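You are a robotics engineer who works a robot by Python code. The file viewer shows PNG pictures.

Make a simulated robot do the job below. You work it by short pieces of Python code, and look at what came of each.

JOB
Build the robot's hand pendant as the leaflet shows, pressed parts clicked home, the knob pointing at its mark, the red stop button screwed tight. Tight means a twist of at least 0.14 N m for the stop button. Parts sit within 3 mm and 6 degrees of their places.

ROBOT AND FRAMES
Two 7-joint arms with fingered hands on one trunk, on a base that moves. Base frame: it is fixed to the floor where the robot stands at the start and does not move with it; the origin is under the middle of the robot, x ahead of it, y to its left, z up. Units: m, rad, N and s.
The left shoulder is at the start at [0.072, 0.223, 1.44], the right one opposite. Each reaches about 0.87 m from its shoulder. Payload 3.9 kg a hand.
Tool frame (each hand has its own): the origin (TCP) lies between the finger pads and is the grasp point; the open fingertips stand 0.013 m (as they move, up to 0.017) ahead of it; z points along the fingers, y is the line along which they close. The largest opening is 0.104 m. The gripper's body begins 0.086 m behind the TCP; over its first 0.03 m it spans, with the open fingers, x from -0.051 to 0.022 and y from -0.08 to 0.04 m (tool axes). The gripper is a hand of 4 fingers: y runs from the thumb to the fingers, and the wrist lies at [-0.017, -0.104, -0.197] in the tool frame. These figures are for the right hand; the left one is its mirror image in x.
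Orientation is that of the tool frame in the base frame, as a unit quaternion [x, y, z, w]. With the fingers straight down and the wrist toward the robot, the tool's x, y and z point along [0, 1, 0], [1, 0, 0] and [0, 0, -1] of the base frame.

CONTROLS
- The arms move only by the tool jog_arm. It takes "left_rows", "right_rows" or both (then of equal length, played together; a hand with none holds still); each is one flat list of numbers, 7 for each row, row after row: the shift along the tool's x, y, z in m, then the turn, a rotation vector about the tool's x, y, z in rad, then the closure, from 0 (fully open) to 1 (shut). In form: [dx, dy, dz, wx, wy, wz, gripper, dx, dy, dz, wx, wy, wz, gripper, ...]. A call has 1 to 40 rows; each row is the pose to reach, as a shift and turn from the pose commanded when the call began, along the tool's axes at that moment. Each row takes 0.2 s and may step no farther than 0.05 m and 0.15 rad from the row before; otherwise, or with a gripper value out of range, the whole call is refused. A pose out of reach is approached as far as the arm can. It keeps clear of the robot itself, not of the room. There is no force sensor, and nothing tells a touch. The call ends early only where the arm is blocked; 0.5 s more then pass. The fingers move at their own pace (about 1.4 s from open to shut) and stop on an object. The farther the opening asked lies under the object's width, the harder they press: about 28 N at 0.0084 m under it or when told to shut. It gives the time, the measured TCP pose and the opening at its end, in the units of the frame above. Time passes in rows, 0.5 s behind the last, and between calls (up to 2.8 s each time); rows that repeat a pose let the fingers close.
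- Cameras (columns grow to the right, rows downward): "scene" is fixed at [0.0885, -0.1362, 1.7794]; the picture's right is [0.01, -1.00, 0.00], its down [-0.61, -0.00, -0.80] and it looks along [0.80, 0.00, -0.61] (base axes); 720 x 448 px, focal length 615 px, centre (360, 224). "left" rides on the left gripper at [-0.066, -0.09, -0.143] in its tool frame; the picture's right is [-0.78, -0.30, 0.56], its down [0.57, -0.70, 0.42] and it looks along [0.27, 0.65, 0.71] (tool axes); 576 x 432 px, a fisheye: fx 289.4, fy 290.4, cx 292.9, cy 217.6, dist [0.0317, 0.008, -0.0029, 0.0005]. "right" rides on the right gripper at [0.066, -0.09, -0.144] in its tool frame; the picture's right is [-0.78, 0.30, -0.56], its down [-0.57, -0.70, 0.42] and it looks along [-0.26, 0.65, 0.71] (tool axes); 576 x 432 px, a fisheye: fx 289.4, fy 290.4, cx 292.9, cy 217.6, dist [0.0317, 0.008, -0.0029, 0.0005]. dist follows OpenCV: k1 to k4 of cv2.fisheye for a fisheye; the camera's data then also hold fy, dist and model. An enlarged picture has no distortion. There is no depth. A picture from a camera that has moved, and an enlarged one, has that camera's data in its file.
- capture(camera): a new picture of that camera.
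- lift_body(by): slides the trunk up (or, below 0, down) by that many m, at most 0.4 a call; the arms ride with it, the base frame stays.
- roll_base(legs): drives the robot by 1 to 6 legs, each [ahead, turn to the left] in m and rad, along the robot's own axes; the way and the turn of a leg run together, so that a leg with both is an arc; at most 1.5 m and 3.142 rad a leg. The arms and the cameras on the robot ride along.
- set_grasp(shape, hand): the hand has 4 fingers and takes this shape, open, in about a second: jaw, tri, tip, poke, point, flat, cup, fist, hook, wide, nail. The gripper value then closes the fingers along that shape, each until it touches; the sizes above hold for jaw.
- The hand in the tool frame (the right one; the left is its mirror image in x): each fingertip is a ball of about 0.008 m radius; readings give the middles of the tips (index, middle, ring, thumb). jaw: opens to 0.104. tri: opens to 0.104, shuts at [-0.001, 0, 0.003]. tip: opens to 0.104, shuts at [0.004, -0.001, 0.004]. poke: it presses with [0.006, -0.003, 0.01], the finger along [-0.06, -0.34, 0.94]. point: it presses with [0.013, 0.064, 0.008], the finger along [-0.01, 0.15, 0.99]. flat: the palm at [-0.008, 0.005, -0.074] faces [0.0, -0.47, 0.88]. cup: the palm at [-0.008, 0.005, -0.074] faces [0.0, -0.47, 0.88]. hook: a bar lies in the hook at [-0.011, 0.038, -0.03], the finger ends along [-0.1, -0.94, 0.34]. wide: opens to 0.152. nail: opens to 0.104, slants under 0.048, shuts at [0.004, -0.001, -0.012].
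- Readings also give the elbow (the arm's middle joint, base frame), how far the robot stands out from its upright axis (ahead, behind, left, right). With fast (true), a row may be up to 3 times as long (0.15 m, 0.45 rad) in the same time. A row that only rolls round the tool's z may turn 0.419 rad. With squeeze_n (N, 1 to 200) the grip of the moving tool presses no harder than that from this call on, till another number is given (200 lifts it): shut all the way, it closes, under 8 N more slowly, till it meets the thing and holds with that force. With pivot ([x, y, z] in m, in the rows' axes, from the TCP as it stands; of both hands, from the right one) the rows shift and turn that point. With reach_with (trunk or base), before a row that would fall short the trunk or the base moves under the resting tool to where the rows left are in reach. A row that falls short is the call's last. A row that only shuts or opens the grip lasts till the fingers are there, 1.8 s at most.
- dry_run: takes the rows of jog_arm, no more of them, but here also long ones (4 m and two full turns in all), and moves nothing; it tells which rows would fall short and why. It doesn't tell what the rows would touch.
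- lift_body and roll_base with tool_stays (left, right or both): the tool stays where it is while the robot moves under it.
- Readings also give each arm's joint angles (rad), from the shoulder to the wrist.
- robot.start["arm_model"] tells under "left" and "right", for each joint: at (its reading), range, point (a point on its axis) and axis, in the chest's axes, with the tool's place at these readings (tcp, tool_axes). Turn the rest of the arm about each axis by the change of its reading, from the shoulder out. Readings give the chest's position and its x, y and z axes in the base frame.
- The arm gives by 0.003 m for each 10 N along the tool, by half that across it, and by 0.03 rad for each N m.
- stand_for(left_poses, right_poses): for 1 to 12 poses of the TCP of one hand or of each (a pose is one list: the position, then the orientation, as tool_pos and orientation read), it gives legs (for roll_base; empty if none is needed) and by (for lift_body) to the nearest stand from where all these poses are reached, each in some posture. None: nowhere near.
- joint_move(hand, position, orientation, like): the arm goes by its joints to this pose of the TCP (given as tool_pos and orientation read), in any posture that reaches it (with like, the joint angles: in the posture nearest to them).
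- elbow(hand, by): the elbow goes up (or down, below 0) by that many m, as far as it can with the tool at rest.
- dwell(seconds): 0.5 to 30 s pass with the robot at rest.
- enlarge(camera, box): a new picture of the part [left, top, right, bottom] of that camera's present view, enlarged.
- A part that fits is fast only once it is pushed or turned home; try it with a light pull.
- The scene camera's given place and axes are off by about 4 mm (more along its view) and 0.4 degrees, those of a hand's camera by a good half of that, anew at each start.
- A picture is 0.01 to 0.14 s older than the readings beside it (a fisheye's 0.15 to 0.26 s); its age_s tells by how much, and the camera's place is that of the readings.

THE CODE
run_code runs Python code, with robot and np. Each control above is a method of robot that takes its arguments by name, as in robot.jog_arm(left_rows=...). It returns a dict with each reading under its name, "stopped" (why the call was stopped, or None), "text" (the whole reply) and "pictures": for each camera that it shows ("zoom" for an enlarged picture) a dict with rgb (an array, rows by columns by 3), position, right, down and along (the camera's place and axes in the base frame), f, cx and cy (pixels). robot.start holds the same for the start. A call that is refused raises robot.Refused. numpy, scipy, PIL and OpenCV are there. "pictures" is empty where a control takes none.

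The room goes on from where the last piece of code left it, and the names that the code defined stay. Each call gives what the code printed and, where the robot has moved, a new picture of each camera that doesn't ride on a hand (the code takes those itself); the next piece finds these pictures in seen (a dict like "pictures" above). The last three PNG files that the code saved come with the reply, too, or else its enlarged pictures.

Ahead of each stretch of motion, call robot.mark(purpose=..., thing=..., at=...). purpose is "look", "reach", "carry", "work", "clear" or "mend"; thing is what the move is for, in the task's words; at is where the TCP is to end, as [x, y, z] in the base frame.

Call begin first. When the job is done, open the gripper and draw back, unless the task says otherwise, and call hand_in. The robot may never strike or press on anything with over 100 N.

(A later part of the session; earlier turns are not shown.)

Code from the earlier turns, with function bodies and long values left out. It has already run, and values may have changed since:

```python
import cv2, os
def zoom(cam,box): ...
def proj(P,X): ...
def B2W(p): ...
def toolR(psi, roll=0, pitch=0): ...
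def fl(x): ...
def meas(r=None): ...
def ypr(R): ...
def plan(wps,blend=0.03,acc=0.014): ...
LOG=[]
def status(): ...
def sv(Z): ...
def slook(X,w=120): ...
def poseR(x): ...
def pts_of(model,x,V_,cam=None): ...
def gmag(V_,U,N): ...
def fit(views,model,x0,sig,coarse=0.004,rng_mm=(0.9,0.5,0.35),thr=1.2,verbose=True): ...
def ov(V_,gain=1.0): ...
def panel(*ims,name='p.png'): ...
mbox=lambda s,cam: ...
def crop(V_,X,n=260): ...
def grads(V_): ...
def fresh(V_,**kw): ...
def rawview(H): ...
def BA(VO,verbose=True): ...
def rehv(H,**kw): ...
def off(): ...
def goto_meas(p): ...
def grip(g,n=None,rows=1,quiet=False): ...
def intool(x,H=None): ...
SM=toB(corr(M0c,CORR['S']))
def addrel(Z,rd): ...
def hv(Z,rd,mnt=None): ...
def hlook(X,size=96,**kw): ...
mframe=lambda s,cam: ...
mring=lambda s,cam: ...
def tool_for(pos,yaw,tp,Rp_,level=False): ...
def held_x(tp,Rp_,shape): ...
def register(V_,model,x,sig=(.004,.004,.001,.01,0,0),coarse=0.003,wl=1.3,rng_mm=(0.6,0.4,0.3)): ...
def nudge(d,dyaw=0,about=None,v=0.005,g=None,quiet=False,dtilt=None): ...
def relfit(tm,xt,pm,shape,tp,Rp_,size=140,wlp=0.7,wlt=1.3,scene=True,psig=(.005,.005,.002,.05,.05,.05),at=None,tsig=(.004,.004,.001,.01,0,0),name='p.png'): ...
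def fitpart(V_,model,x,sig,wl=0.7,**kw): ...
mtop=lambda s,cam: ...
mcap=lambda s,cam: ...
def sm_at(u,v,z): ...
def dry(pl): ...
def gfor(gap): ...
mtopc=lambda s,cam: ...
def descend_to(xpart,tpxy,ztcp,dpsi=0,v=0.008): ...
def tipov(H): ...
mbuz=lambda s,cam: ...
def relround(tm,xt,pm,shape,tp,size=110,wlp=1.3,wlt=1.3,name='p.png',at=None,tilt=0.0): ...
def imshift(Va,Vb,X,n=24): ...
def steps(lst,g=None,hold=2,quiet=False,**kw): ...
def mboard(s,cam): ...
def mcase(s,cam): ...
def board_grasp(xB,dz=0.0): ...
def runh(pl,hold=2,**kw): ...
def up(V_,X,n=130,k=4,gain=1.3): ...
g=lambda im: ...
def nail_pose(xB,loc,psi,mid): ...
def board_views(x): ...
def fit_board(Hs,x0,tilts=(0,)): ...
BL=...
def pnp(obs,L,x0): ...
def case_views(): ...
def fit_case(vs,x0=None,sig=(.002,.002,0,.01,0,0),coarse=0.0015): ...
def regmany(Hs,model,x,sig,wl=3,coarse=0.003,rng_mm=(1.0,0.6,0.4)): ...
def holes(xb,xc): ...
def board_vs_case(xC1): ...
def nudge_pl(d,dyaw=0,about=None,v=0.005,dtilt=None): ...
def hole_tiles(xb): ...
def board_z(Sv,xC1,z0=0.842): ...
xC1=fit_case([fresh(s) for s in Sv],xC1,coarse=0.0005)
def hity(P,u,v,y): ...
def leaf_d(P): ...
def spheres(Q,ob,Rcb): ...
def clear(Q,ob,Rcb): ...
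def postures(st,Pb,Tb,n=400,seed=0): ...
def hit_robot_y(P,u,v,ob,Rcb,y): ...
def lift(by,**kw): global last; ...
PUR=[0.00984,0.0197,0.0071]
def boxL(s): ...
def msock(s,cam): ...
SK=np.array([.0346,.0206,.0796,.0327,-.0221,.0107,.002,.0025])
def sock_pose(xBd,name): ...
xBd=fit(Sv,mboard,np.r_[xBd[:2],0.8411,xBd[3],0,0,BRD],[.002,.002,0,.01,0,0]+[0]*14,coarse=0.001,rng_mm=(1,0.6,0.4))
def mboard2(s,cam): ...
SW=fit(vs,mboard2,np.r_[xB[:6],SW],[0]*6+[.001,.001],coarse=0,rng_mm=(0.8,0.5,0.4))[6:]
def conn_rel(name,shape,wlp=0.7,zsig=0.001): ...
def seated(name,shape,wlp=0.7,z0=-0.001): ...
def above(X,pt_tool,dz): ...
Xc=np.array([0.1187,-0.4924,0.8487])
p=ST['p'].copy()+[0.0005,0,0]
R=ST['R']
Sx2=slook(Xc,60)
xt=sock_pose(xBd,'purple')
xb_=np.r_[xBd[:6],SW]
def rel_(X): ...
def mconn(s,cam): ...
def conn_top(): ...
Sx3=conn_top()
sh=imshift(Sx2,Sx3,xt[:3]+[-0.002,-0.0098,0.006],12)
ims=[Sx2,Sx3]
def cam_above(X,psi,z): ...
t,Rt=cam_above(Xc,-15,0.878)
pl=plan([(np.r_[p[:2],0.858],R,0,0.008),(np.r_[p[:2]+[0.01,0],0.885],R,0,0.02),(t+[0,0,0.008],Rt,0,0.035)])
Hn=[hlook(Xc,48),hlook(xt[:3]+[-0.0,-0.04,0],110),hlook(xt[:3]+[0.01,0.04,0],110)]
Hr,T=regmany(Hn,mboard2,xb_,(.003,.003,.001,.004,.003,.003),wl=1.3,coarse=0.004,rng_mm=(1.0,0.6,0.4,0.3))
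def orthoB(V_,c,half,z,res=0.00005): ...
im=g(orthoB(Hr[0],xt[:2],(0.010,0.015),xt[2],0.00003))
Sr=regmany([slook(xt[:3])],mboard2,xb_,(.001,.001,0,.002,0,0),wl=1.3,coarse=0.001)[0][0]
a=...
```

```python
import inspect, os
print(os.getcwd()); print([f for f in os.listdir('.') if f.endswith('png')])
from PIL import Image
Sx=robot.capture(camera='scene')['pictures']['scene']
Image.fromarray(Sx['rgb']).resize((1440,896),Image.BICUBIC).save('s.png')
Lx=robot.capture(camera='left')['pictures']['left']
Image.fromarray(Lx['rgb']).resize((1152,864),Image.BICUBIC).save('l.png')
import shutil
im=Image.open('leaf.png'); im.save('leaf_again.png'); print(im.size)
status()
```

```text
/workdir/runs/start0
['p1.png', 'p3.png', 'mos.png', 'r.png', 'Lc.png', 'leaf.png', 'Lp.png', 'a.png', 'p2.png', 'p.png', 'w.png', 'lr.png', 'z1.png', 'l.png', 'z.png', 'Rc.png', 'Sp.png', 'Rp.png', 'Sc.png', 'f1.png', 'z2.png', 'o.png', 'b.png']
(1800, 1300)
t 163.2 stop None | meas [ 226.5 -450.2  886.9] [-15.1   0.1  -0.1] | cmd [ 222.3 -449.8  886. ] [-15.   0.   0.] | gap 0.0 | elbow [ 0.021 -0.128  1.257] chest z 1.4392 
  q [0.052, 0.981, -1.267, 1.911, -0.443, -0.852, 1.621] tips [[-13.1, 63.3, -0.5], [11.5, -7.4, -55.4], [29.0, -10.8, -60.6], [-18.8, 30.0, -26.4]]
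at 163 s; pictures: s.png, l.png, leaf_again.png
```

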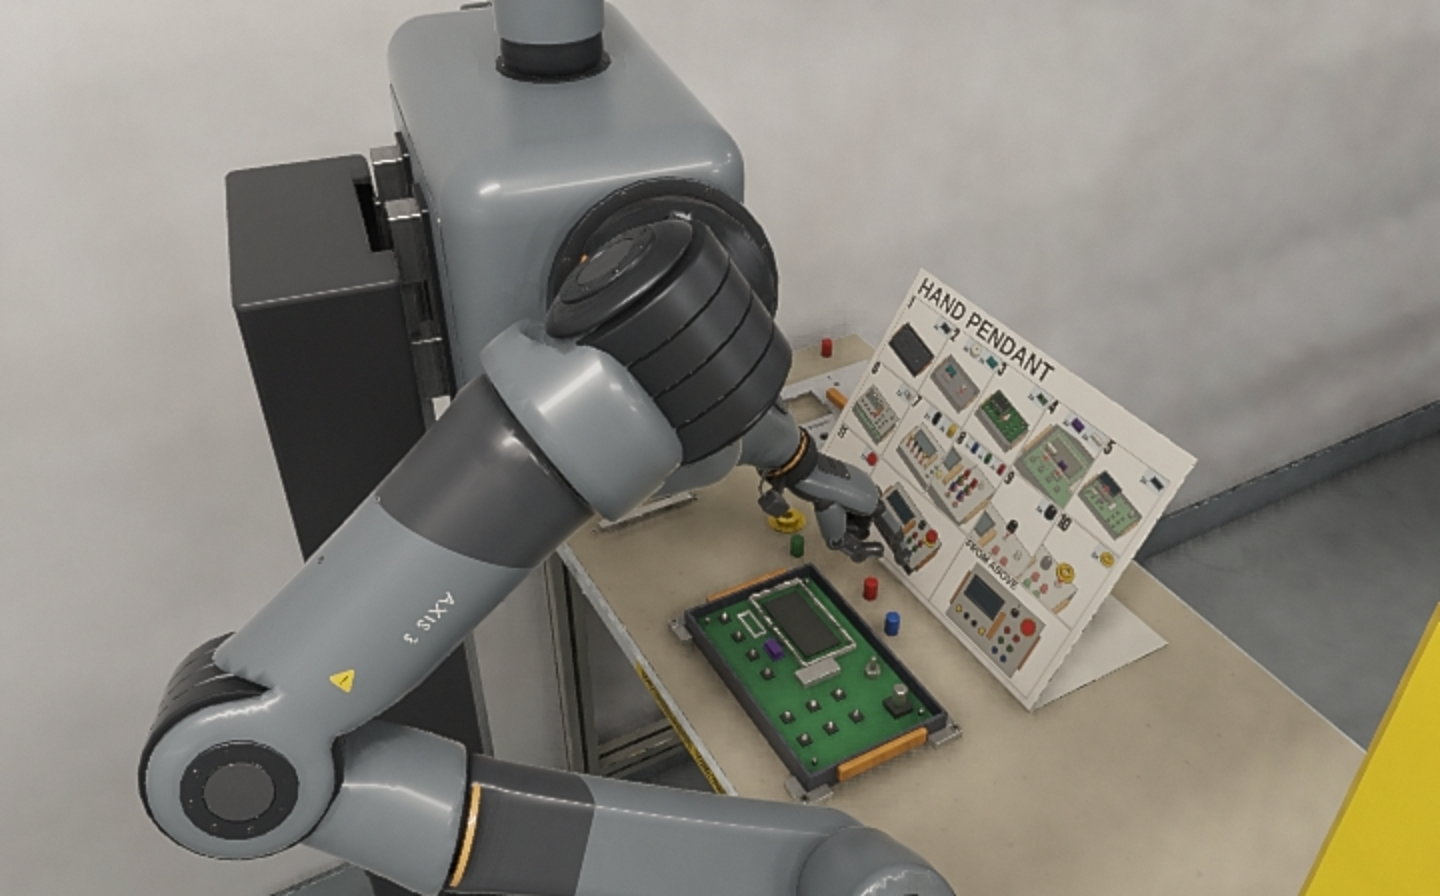

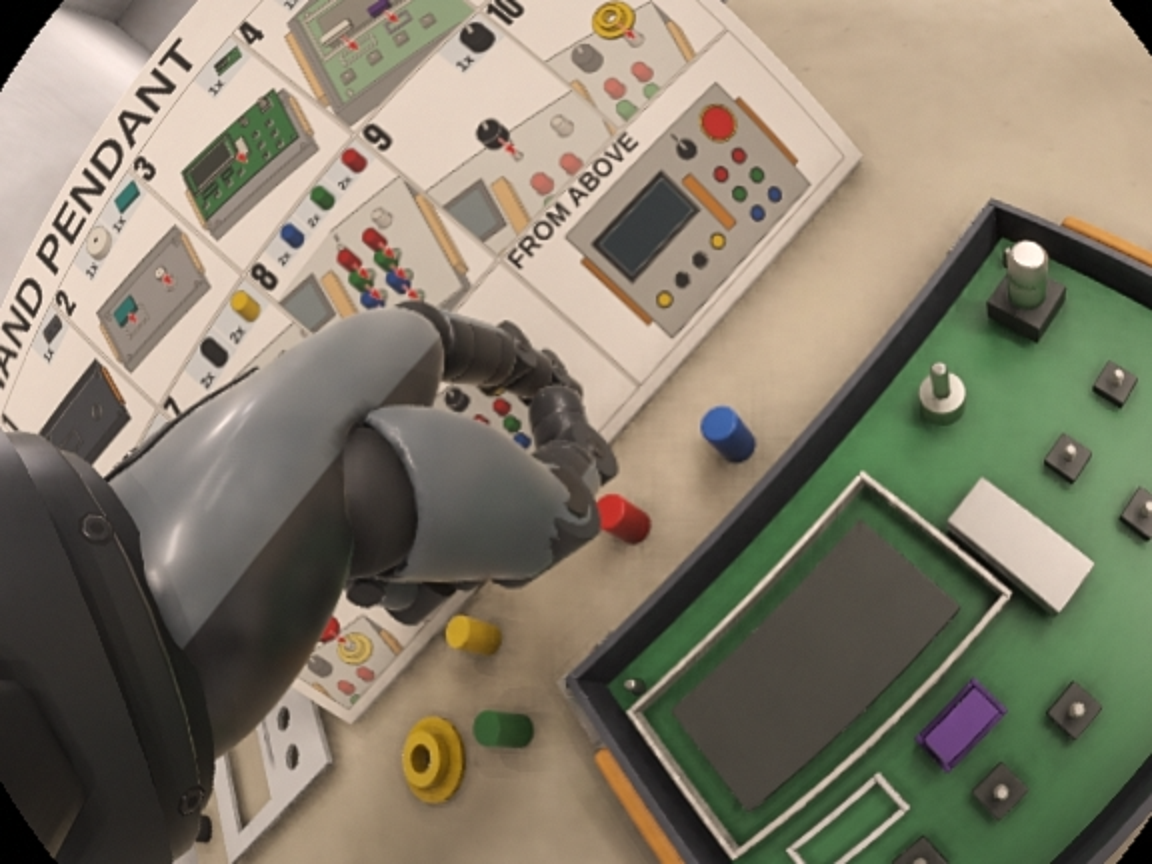

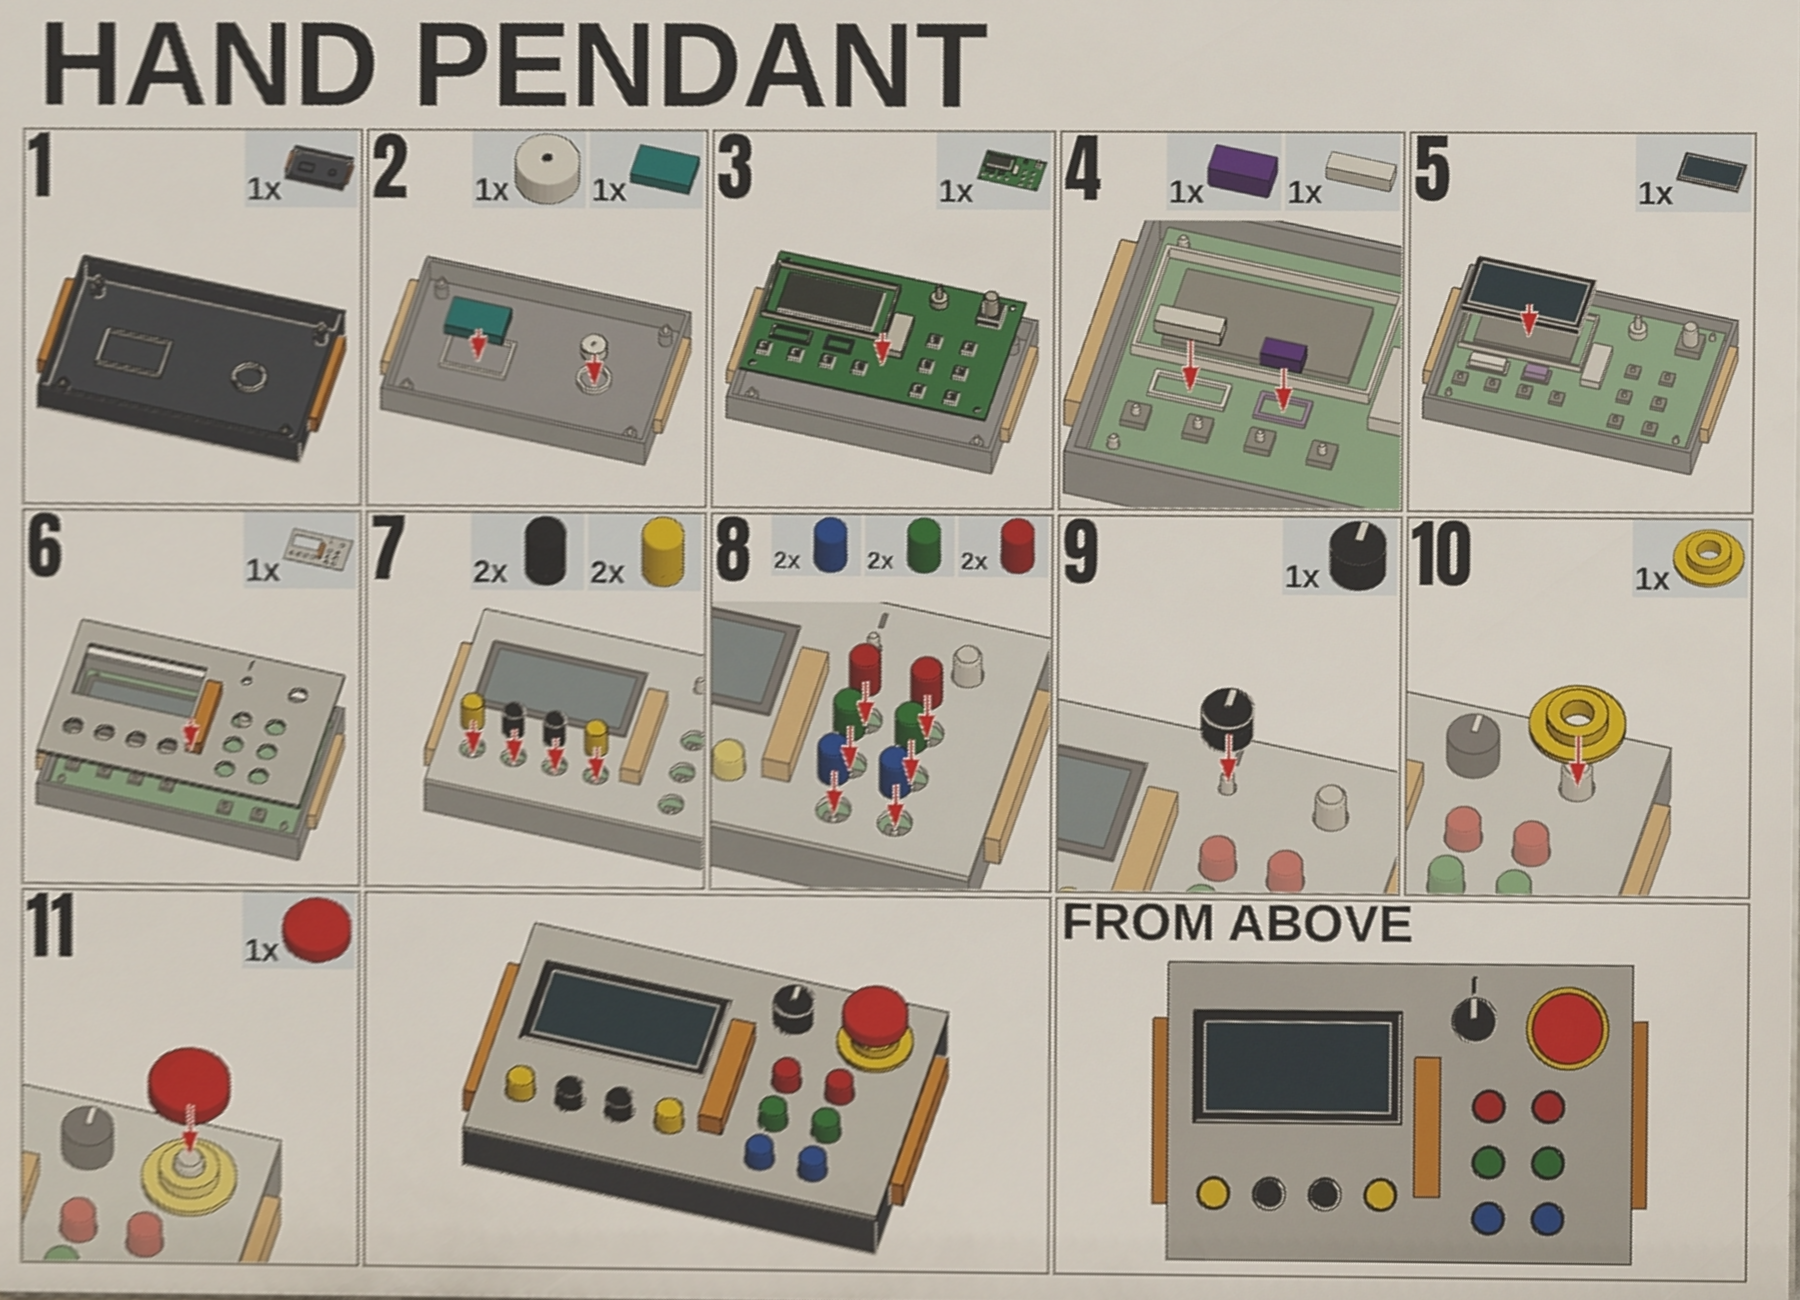

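```python
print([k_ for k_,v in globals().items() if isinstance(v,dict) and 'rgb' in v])
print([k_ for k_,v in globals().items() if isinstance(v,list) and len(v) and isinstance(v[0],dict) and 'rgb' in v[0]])
im=Image.open('leaf.png')
a=im.crop((1060,130,1410,510)).resize((1050,1140),Image.LANCZOS); b=im.crop((1410,230,1760,490)).resize((1400,1040),Image.LANCZOS)
a.save('a.png'); b.save('b.png')
H=hlook(Xc,60); Image.fromarray(H['rgb']).resize((1152,864),Image.BICUBIC).save('z.png')
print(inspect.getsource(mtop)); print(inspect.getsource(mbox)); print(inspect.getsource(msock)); print(SK)
```

```text
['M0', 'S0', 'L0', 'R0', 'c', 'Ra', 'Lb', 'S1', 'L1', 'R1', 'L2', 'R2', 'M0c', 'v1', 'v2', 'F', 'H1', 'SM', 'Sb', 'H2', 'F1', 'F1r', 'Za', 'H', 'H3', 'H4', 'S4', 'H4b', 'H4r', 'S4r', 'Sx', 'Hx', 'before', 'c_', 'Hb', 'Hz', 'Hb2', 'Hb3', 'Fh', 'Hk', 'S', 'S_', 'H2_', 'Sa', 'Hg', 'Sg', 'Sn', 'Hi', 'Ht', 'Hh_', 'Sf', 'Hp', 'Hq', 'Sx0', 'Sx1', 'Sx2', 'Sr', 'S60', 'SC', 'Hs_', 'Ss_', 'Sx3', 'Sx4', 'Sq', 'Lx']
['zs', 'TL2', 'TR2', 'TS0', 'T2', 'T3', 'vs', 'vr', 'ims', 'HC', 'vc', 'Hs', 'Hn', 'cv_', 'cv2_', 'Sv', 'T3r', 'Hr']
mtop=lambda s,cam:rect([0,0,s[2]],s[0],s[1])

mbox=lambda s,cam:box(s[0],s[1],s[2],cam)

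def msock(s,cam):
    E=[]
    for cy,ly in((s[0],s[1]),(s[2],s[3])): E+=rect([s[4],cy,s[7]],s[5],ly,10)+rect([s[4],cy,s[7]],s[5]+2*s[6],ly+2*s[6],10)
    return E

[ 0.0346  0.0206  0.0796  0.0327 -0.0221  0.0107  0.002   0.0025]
at 163 s; pictures: a.png, b.png, z.png
```

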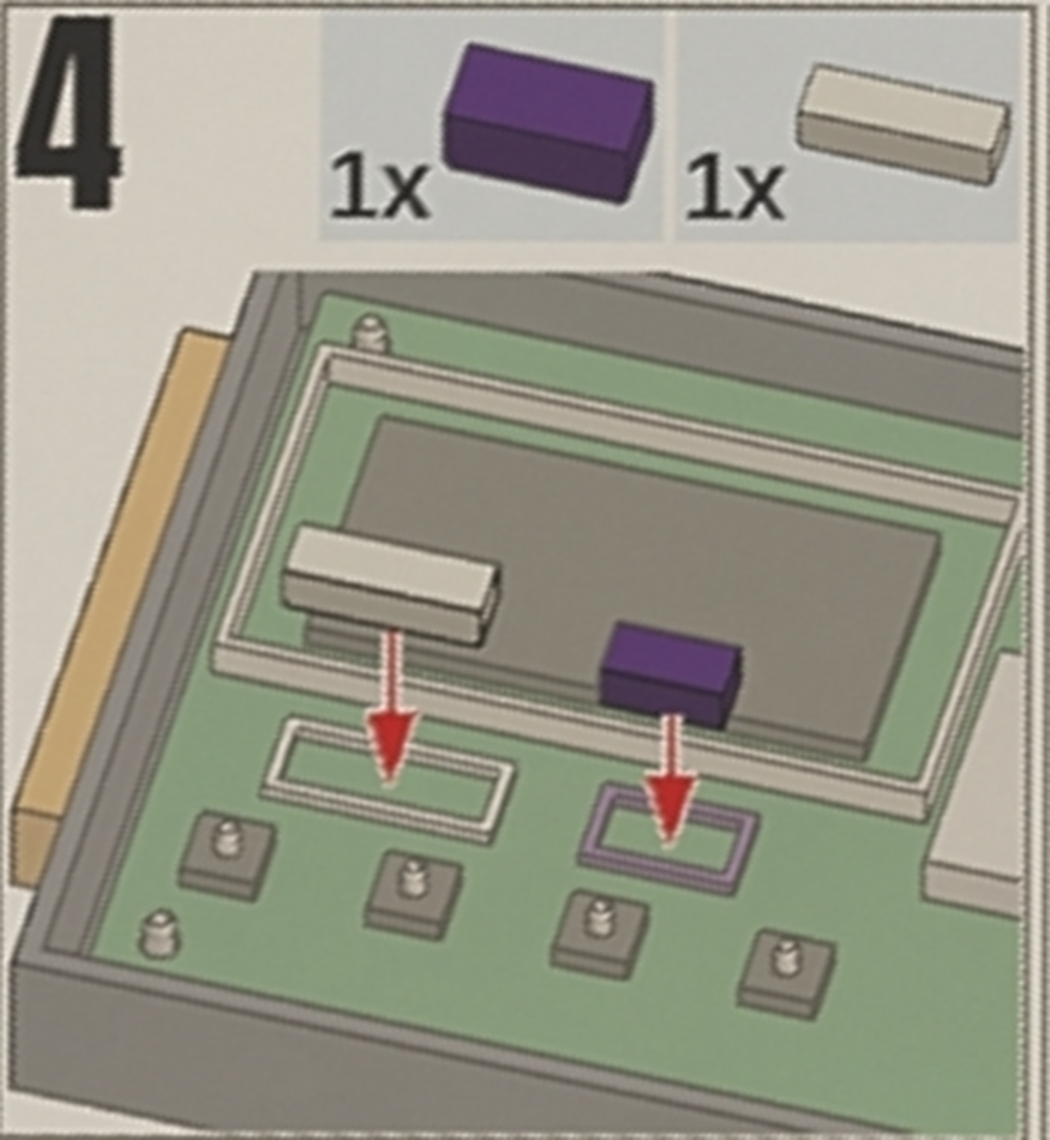

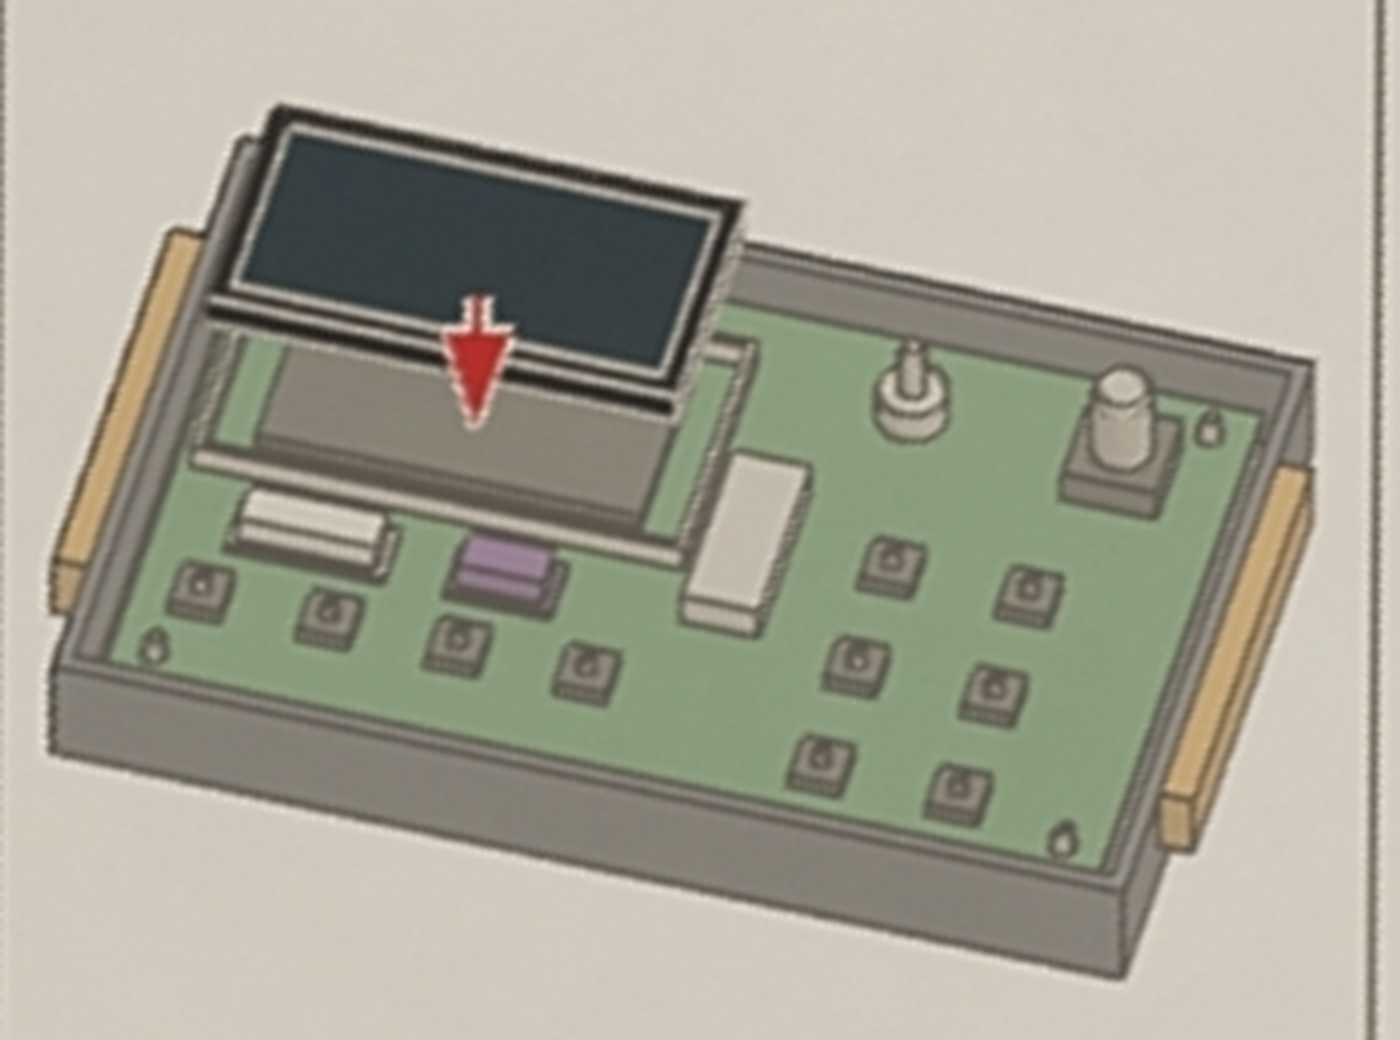

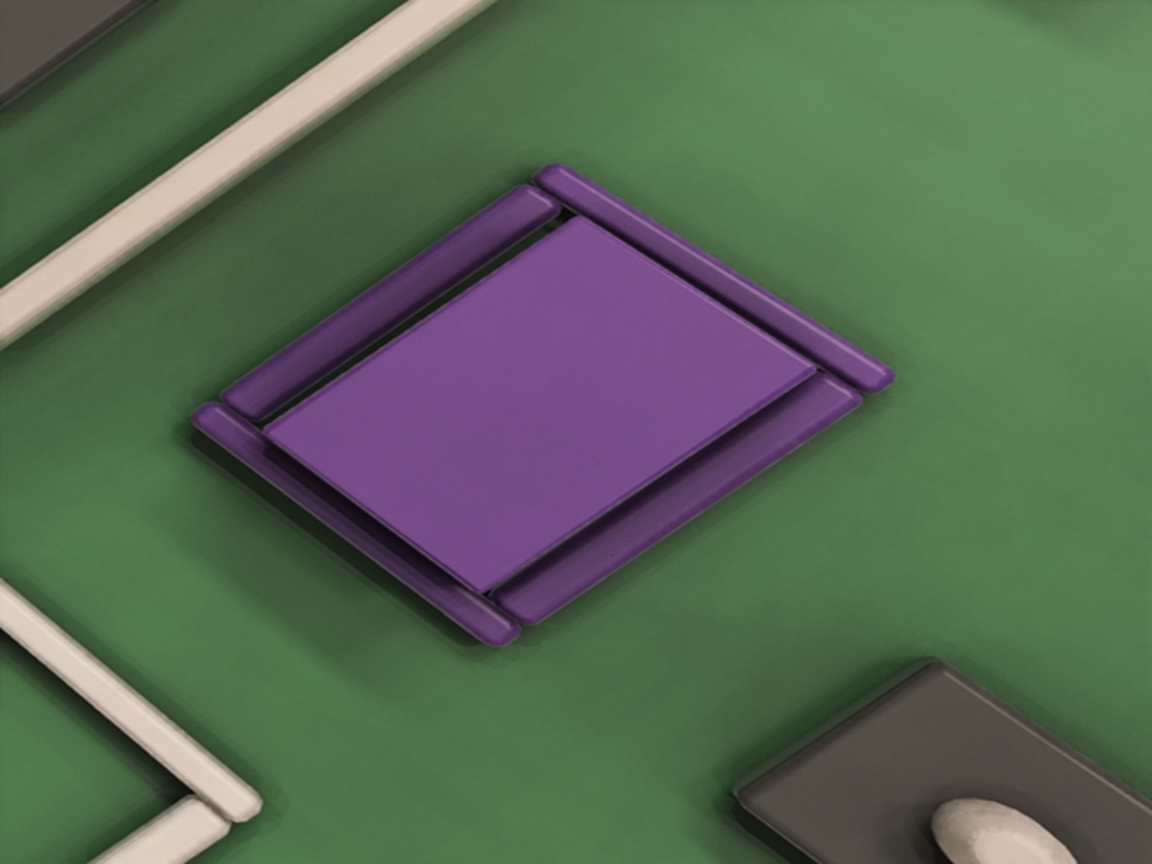

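```python
im=Image.open('leaf.png')
x0_,y0_=1450,335
a=im.crop((x0_,y0_,x0_+175,y0_+85)).resize((1750,850),Image.BICUBIC)
from PIL import ImageDraw
d=ImageDraw.Draw(a)
for x in range(0,1750,100): d.line([(x,0),(x,8)],fill=(255,0,0)); d.text((x+2,8),str(x),fill=(255,0,0))
for y in range(0,850,100): d.line([(0,y),(8,y)],fill=(255,0,0)); d.text((10,y),str(y),fill=(255,0,0))
a.save('a.png')
S=slook(Xc,120); c_=crop(S,Xc,120); Image.fromarray(g(cv2.resize(c_['rgb'],None,fx=8,fy=8,interpolation=cv2.INTER_CUBIC))).save('b.png')
c_=crop(SM,np.array([0.5345,-0.3897,0.826]),160); Image.fromarray(g(cv2.resize(c_['rgb'],None,fx=6,fy=6,interpolation=cv2.INTER_CUBIC))).save('z.png')
```

```text
at 163 s; pictures: a.png, b.png, z.png
```

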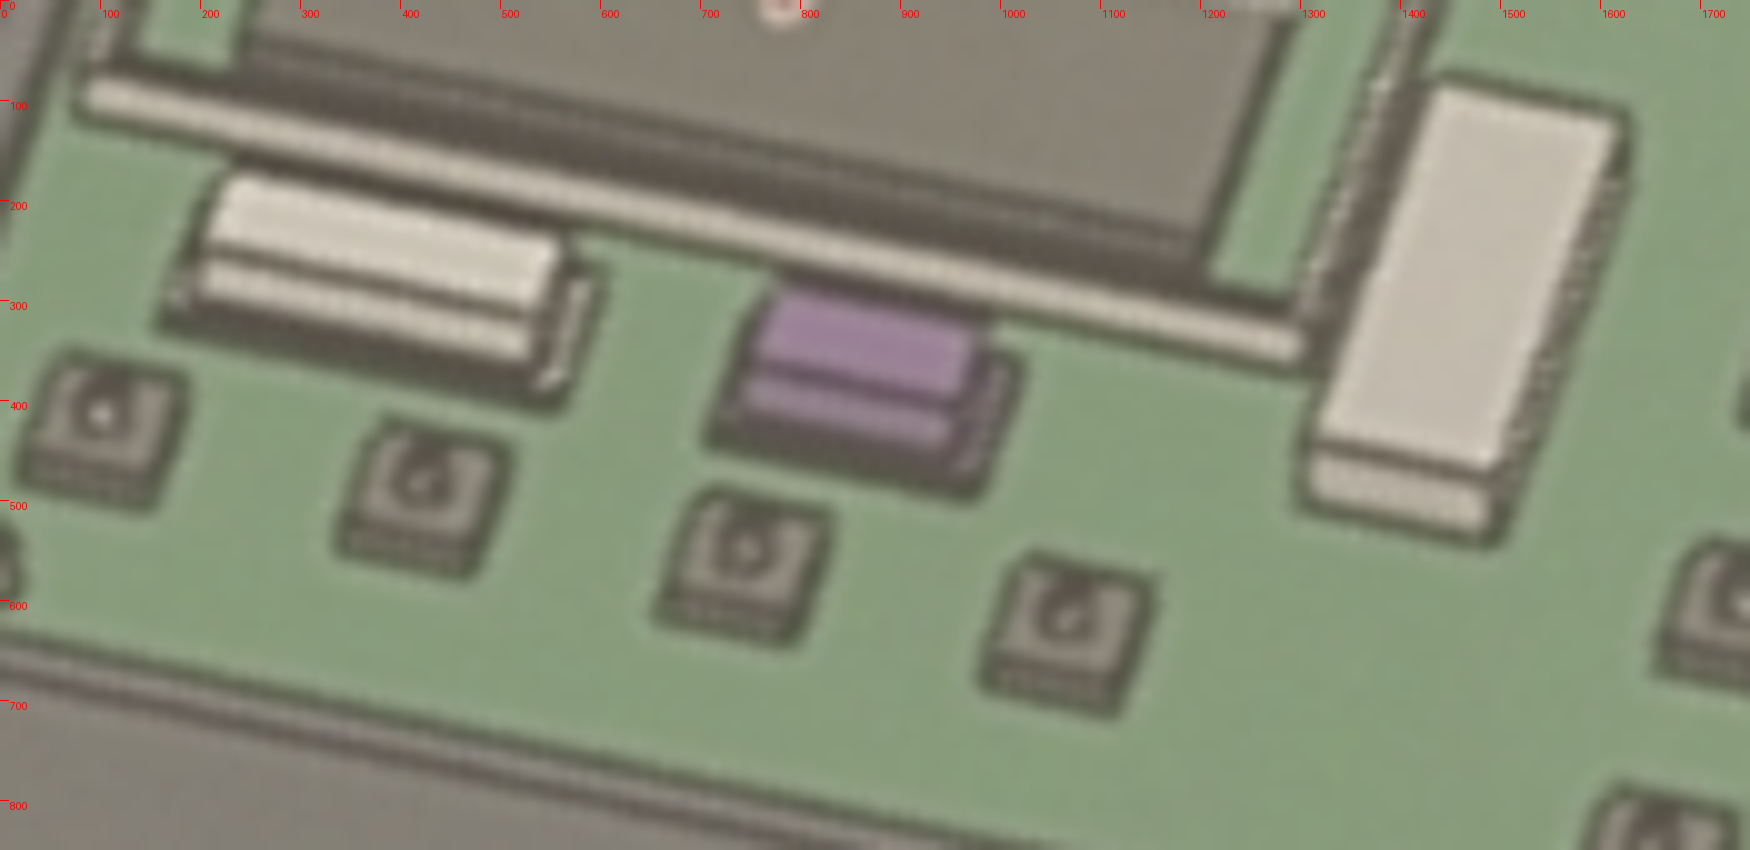

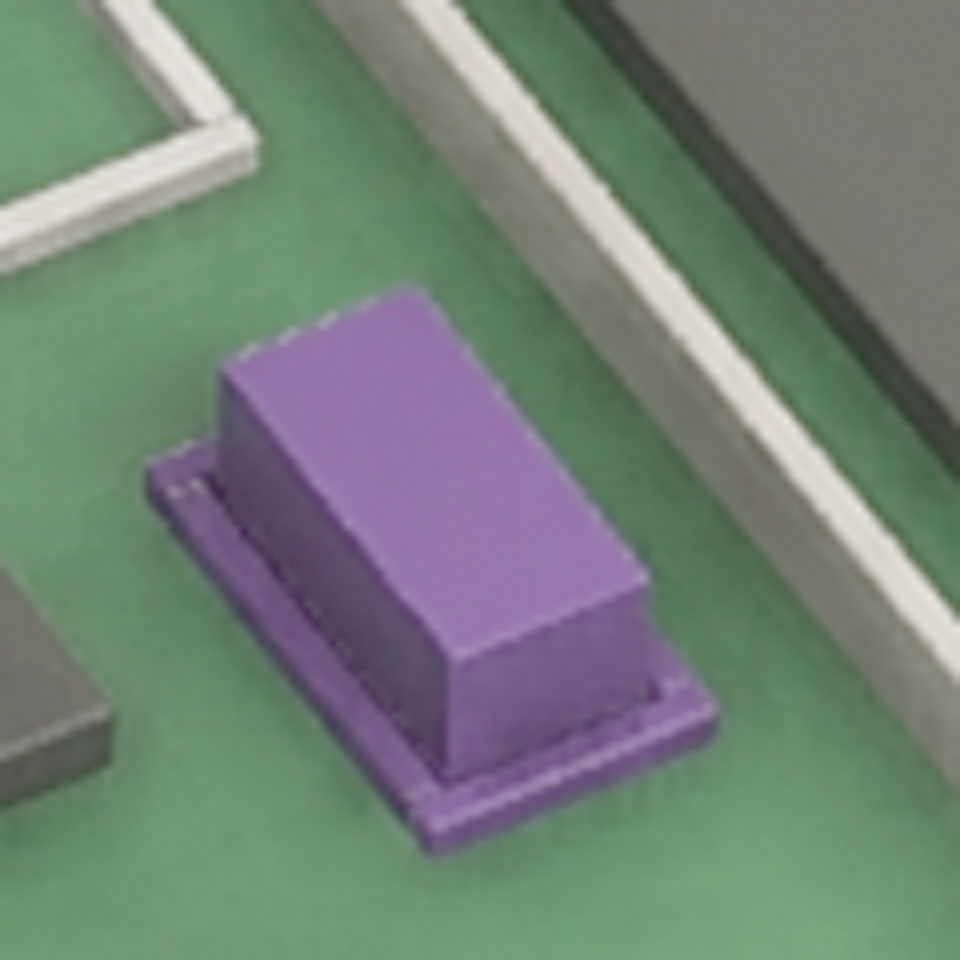

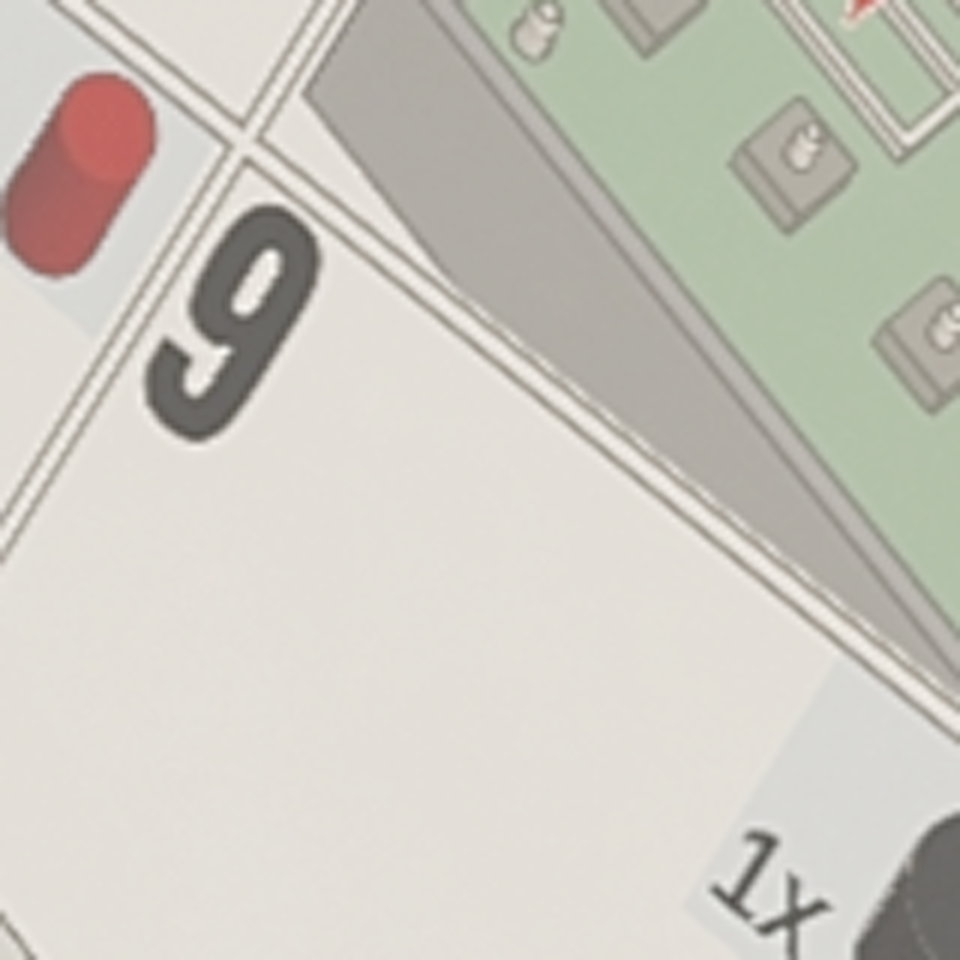

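```python
for st,r in LOG[-16:]:
    p,R=meas(r); print(r['time_s'],'cmd',(st['p']*1000).round(1),ypr(st['R']).round(1),'g',round(st['g'],2),'d',((p-st['p'])*1000).round(1),(ypr(R)-ypr(st['R'])).round(2),'tip0',(np.array(r['left_fingertips'][0])*1000).round(1),'tipz',round((p+R@np.array(r['left_fingertips'][0]))[2]*1000-8,1))
print(SW); print(xC1, xBd); print(BL)
```

```text
133.1 cmd [535.5 -16.8 822.4] [29.2  0.   0. ] g 1.0 d [ 1.1 -2.4  0.8] [0.11 0.   0.  ] tip0 [ -7.8   5.8 -10.5] tipz 825.7
134.5 cmd [535.5 -16.8 852.4] [29.2  0.   0. ] g 1.0 d [ 1.7 -1.5  0.7] [ 0.11  0.04 -0.16] tip0 [ -7.8   5.8 -10.5] tipz 855.6
141.5 cmd [ 120.5 -489.2  848.4] [11.1  0.   0. ] g 1.0 d [ 1.2 -1.6  0.9] [ 0.36 -0.07  0.15] tip0 [ -7.8   5.8 -10.5] tipz 851.8
142.6 cmd [ 119.3 -488.3  844.2] [9.7 0.  0. ] g 1.0 d [ 2.  -2.2  0.7] [-0.04  0.    0.  ] tip0 [ -7.8   5.8 -10.5] tipz 847.4
143.7 cmd [ 119.1 -488.4  840.8] [10.1  0.   0. ] g 1 d [ 2.7 -1.7  2.8] [0.07 0.   0.  ] tip0 [ -8.7   5.7 -11.9] tipz 847.5
145.8 cmd [ 119.1 -488.4  858.3] [10.1  0.   0. ] g 0.9 d [ 2.9 -1.2  0.7] [0.07 0.04 0.11] tip0 [ -7.8  12.2 -12.4] tipz 863.4
146.9 cmd [ 119.1 -488.4  878.3] [10.1  0.   0. ] g 0.9 d [ 3.1 -2.   0.7] [0.07 0.04 0.11] tip0 [ -7.8  12.2 -12.4] tipz 883.4
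150.0 cmd [ 118.9 -483.3  861.8] [10.1  0.   0. ] g 0.0 d [ 3.2 -1.6 -0.3] [0.07 0.04 0.11] tip0 [ -4.1 -15.8  -4.8] tipz 858.3
151.1 cmd [ 118.9 -483.3  865.8] [10.1  0.   0. ] g 0.0 d [ 1.9 -1.5  0.8] [0.07 0.04 0.11] tip0 [ -4.1 -15.8  -4.8] tipz 863.4
153.0 cmd [  58.3 -461.8  881.9] [-15.   0.   0.] g 0.0 d [ 2.9 -1.3  0.4] [ 0.01  0.21 -0.14] tip0 [ -5.  -14.8  -4.1] tipz 878.3
155.9 cmd [  58.3 -461.8  865.9] [-15.   0.   0.] g 0.0 d [ 2.  -2.4  0.7] [ 0.14  0.21 -0.14] tip0 [-12.6  62.7  -0.4] tipz 859.1
157.0 cmd [  58.8 -461.8  853. ] [-15.   0.   0.] g 0.0 d [ 2.3 -1.8  3. ] [ 0.14  0.09 -0.24] tip0 [-12.6  62.7  -0.4] tipz 848.6
158.3 cmd [  58.8 -461.8  848. ] [-15.   0.   0.] g 0.0 d [ 3.  -3.1  3.7] [ 0.14 -0.3  -1.46] tip0 [-13.   63.5   0.3] tipz 845.1
159.6 cmd [  58.8 -461.8  843. ] [-15.   0.   0.] g 0.0 d [ 2.2 -3.9  7.8] [ 0.03 -0.51 -2.25] tip0 [-13.   63.6  -0.9] tipz 846.3
160.7 cmd [  58.8 -461.8  838. ] [-15.   0.   0.] g 0.0 d [ 3.9 -5.2 11.6] [ 0.39 -0.77 -3.37] tip0 [-13.   63.6  -0.9] tipz 846.4
163.2 cmd [ 222.3 -449.8  886. ] [-15.   0.   0.] g 0.0 d [ 4.2 -0.5  0.9] [-0.11  0.1  -0.13] tip0 [-13.1  63.3  -0.5] tipz 879.5
[0.0122 0.0038]
[ 0.1386 -0.5267  0.8512  0.0018  0.      0.      0.1589  0.2485  0.0037  0.0617  0.1057 -0.0039  0.0016] [ 0.1384 -0.5272  0.8411  0.0023  0.      0.      0.1415  0.2312  0.0618  0.1057  0.003   0.0239  0.0547  0.0626  0.1144  0.0071 -0.0151  0.0438
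  0.018   0.0091]
{'xL': (3.7, -47.8, 9), 'xR': (3.7, -79.6, 9), 'yL': (-26.1, -47.8, 9), 'yR': (-26.1, -79.6, 9), 'zL': (-56, -47.8, 9), 'zR': (-56, -79.6, 9), 's1': (-44, 98.8, 9), 's2': (-44, 69.2, 9), 's3': (-44, 39.6, 9), 's4': (-44, 10, 9), 'hNR': (-61.75, -105.73, 0), 'hFR': (61.75, -105.73, 0), 'hNL': (-61.75, 105.73, 0), 'hFL': (61.75, 105.73, 0), 'cNR': (-70.7, -115.6, 0), 'cNL': (-70.7, 115.6, 0), 'cFR': (70.7, -115.6, 0), 'cFL': (70.7, 115.6, 0), 'gFR': (21.9, -24.1, 9), 'gFL': (21.9, -6.1, 9), 'gNR': (-21.9, -24.1, 9), 'gNL': (-21.9, -6.1, 9), 'dFR': (55.2, -2.5, 7.1), 'dNR': (-7.4, -2.5, 7.1), 'dFL': (55.2, 111.9, 7.1), 'dNL': (-7.4, 111.9, 7.1), 'stud': (45.7, -90, 29.5), 'shaft': (49.9, -39.9, 23.5)}
at 163 s; pictures: none, as the robot has not moved
```

```python
Z5=zoom('scene',[500,215,620,215+120*448/720])
Z5b=robot.enlarge(camera='scene',box=[535,235,575,260])['pictures']['zoom']
print(Z5['rgb'].shape,Z5b['rgb'].shape)
Image.fromarray(Z5['rgb']).resize((1440,896),Image.BICUBIC).save('a.png')
Image.fromarray(Z5b['rgb']).resize((1440,896),Image.BICUBIC).save('b.png')
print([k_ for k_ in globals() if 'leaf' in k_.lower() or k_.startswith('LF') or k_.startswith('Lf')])
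```

```text
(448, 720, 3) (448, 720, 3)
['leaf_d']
at 163 s; pictures: a.png, b.png
```

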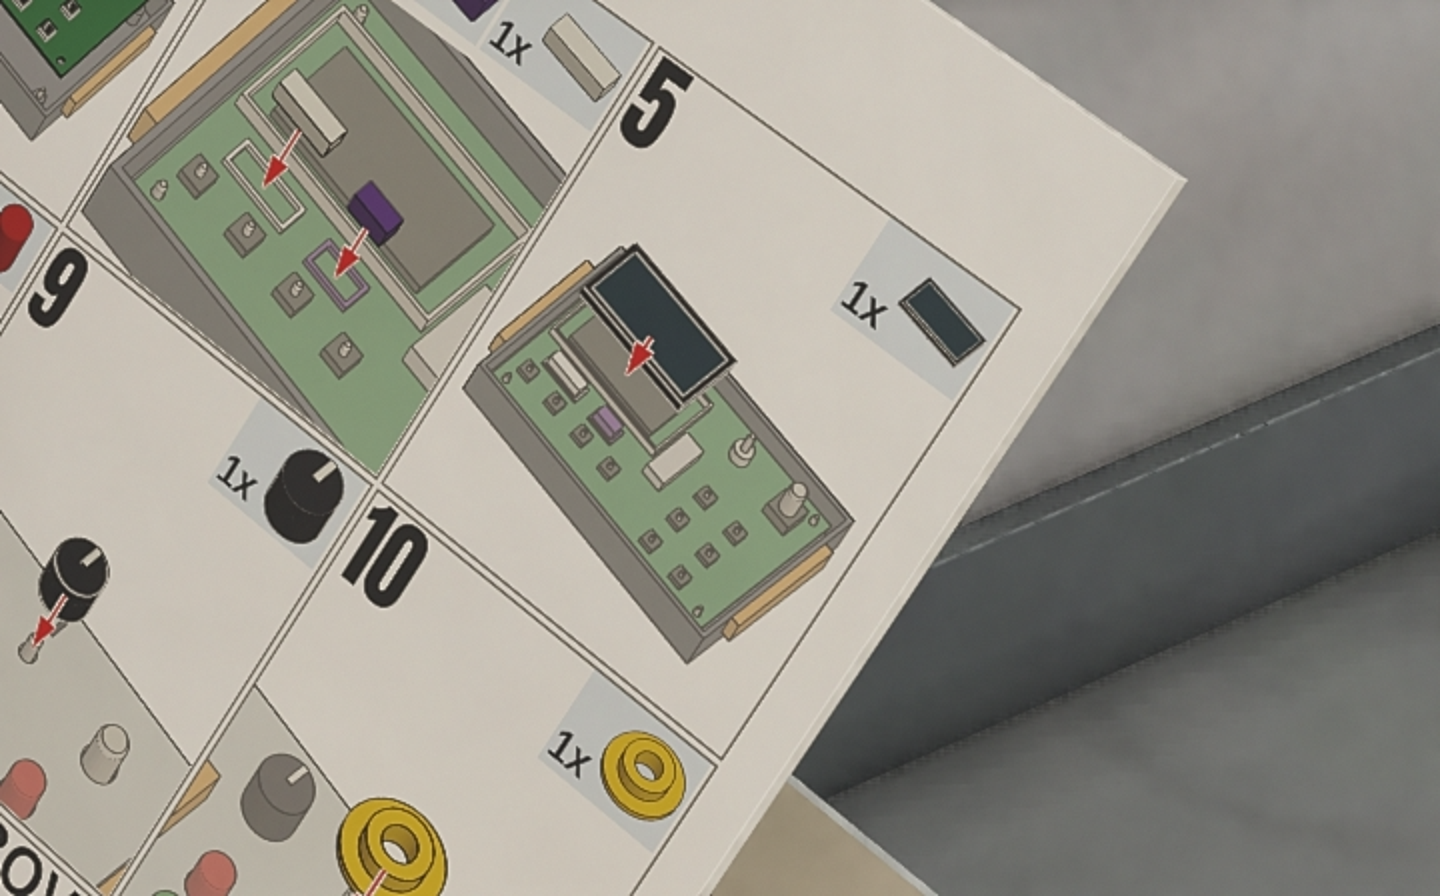

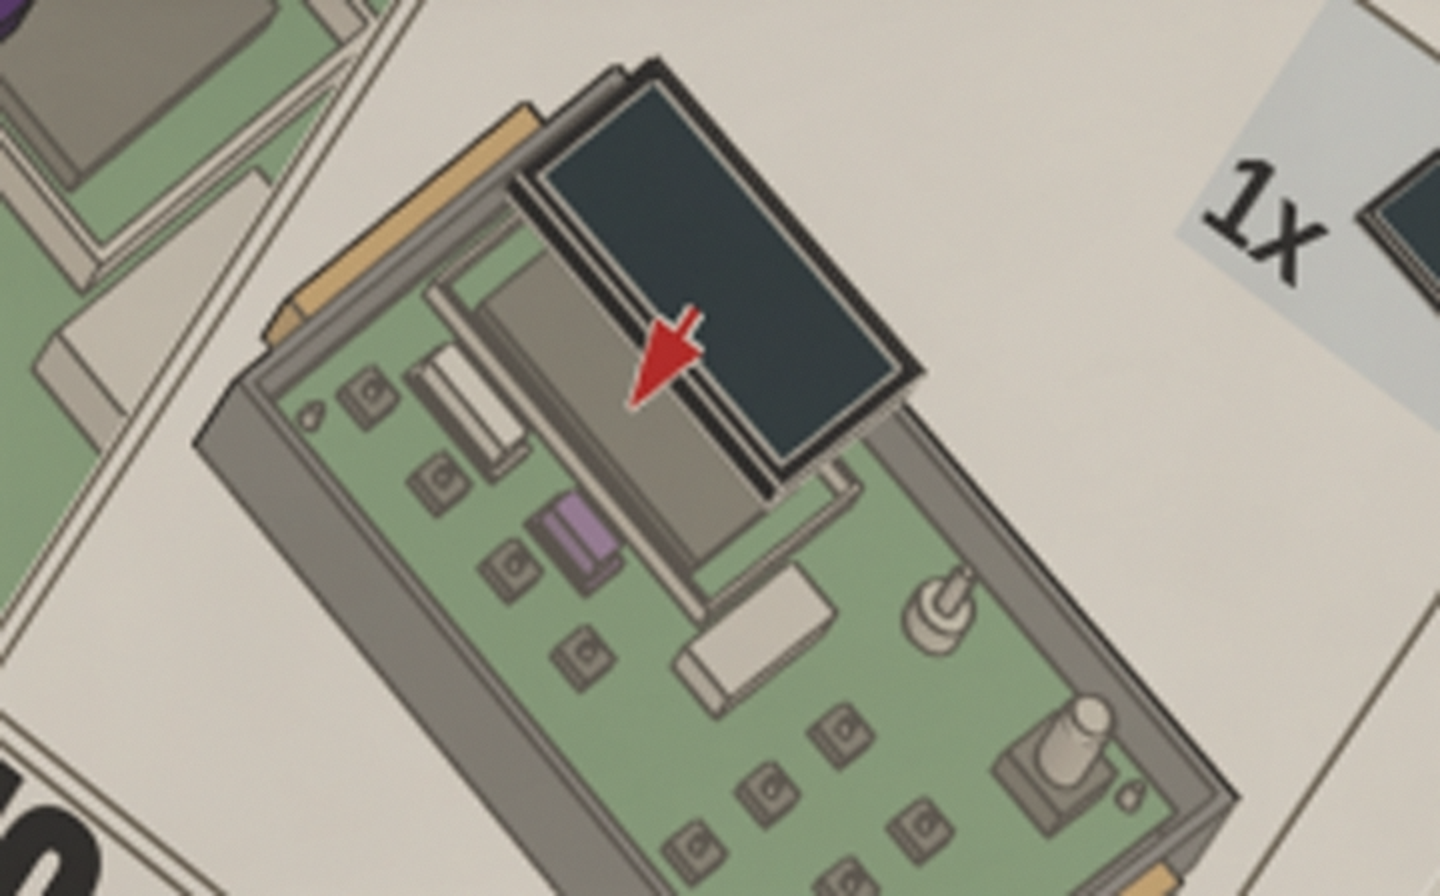

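```python
names=['Hp','Hq','Hs_','Ss_','Sq','Sx3','Sx4','Sf','Hh_','Ht','Hi','Sn']
ims_=[]
for n_ in names:
    a=cv2.resize(g(globals()[n_]['rgb']),(480,340)); a=np.ascontiguousarray(a); cv2.putText(a,n_,(5,25),0,0.9,(255,255,0),2); ims_.append(a)
Image.fromarray(np.vstack([np.hstack(ims_[i:i+4]) for i in range(0,12,4)])).save('a.png')
```

```text
at 163 s; pictures: a.png
```

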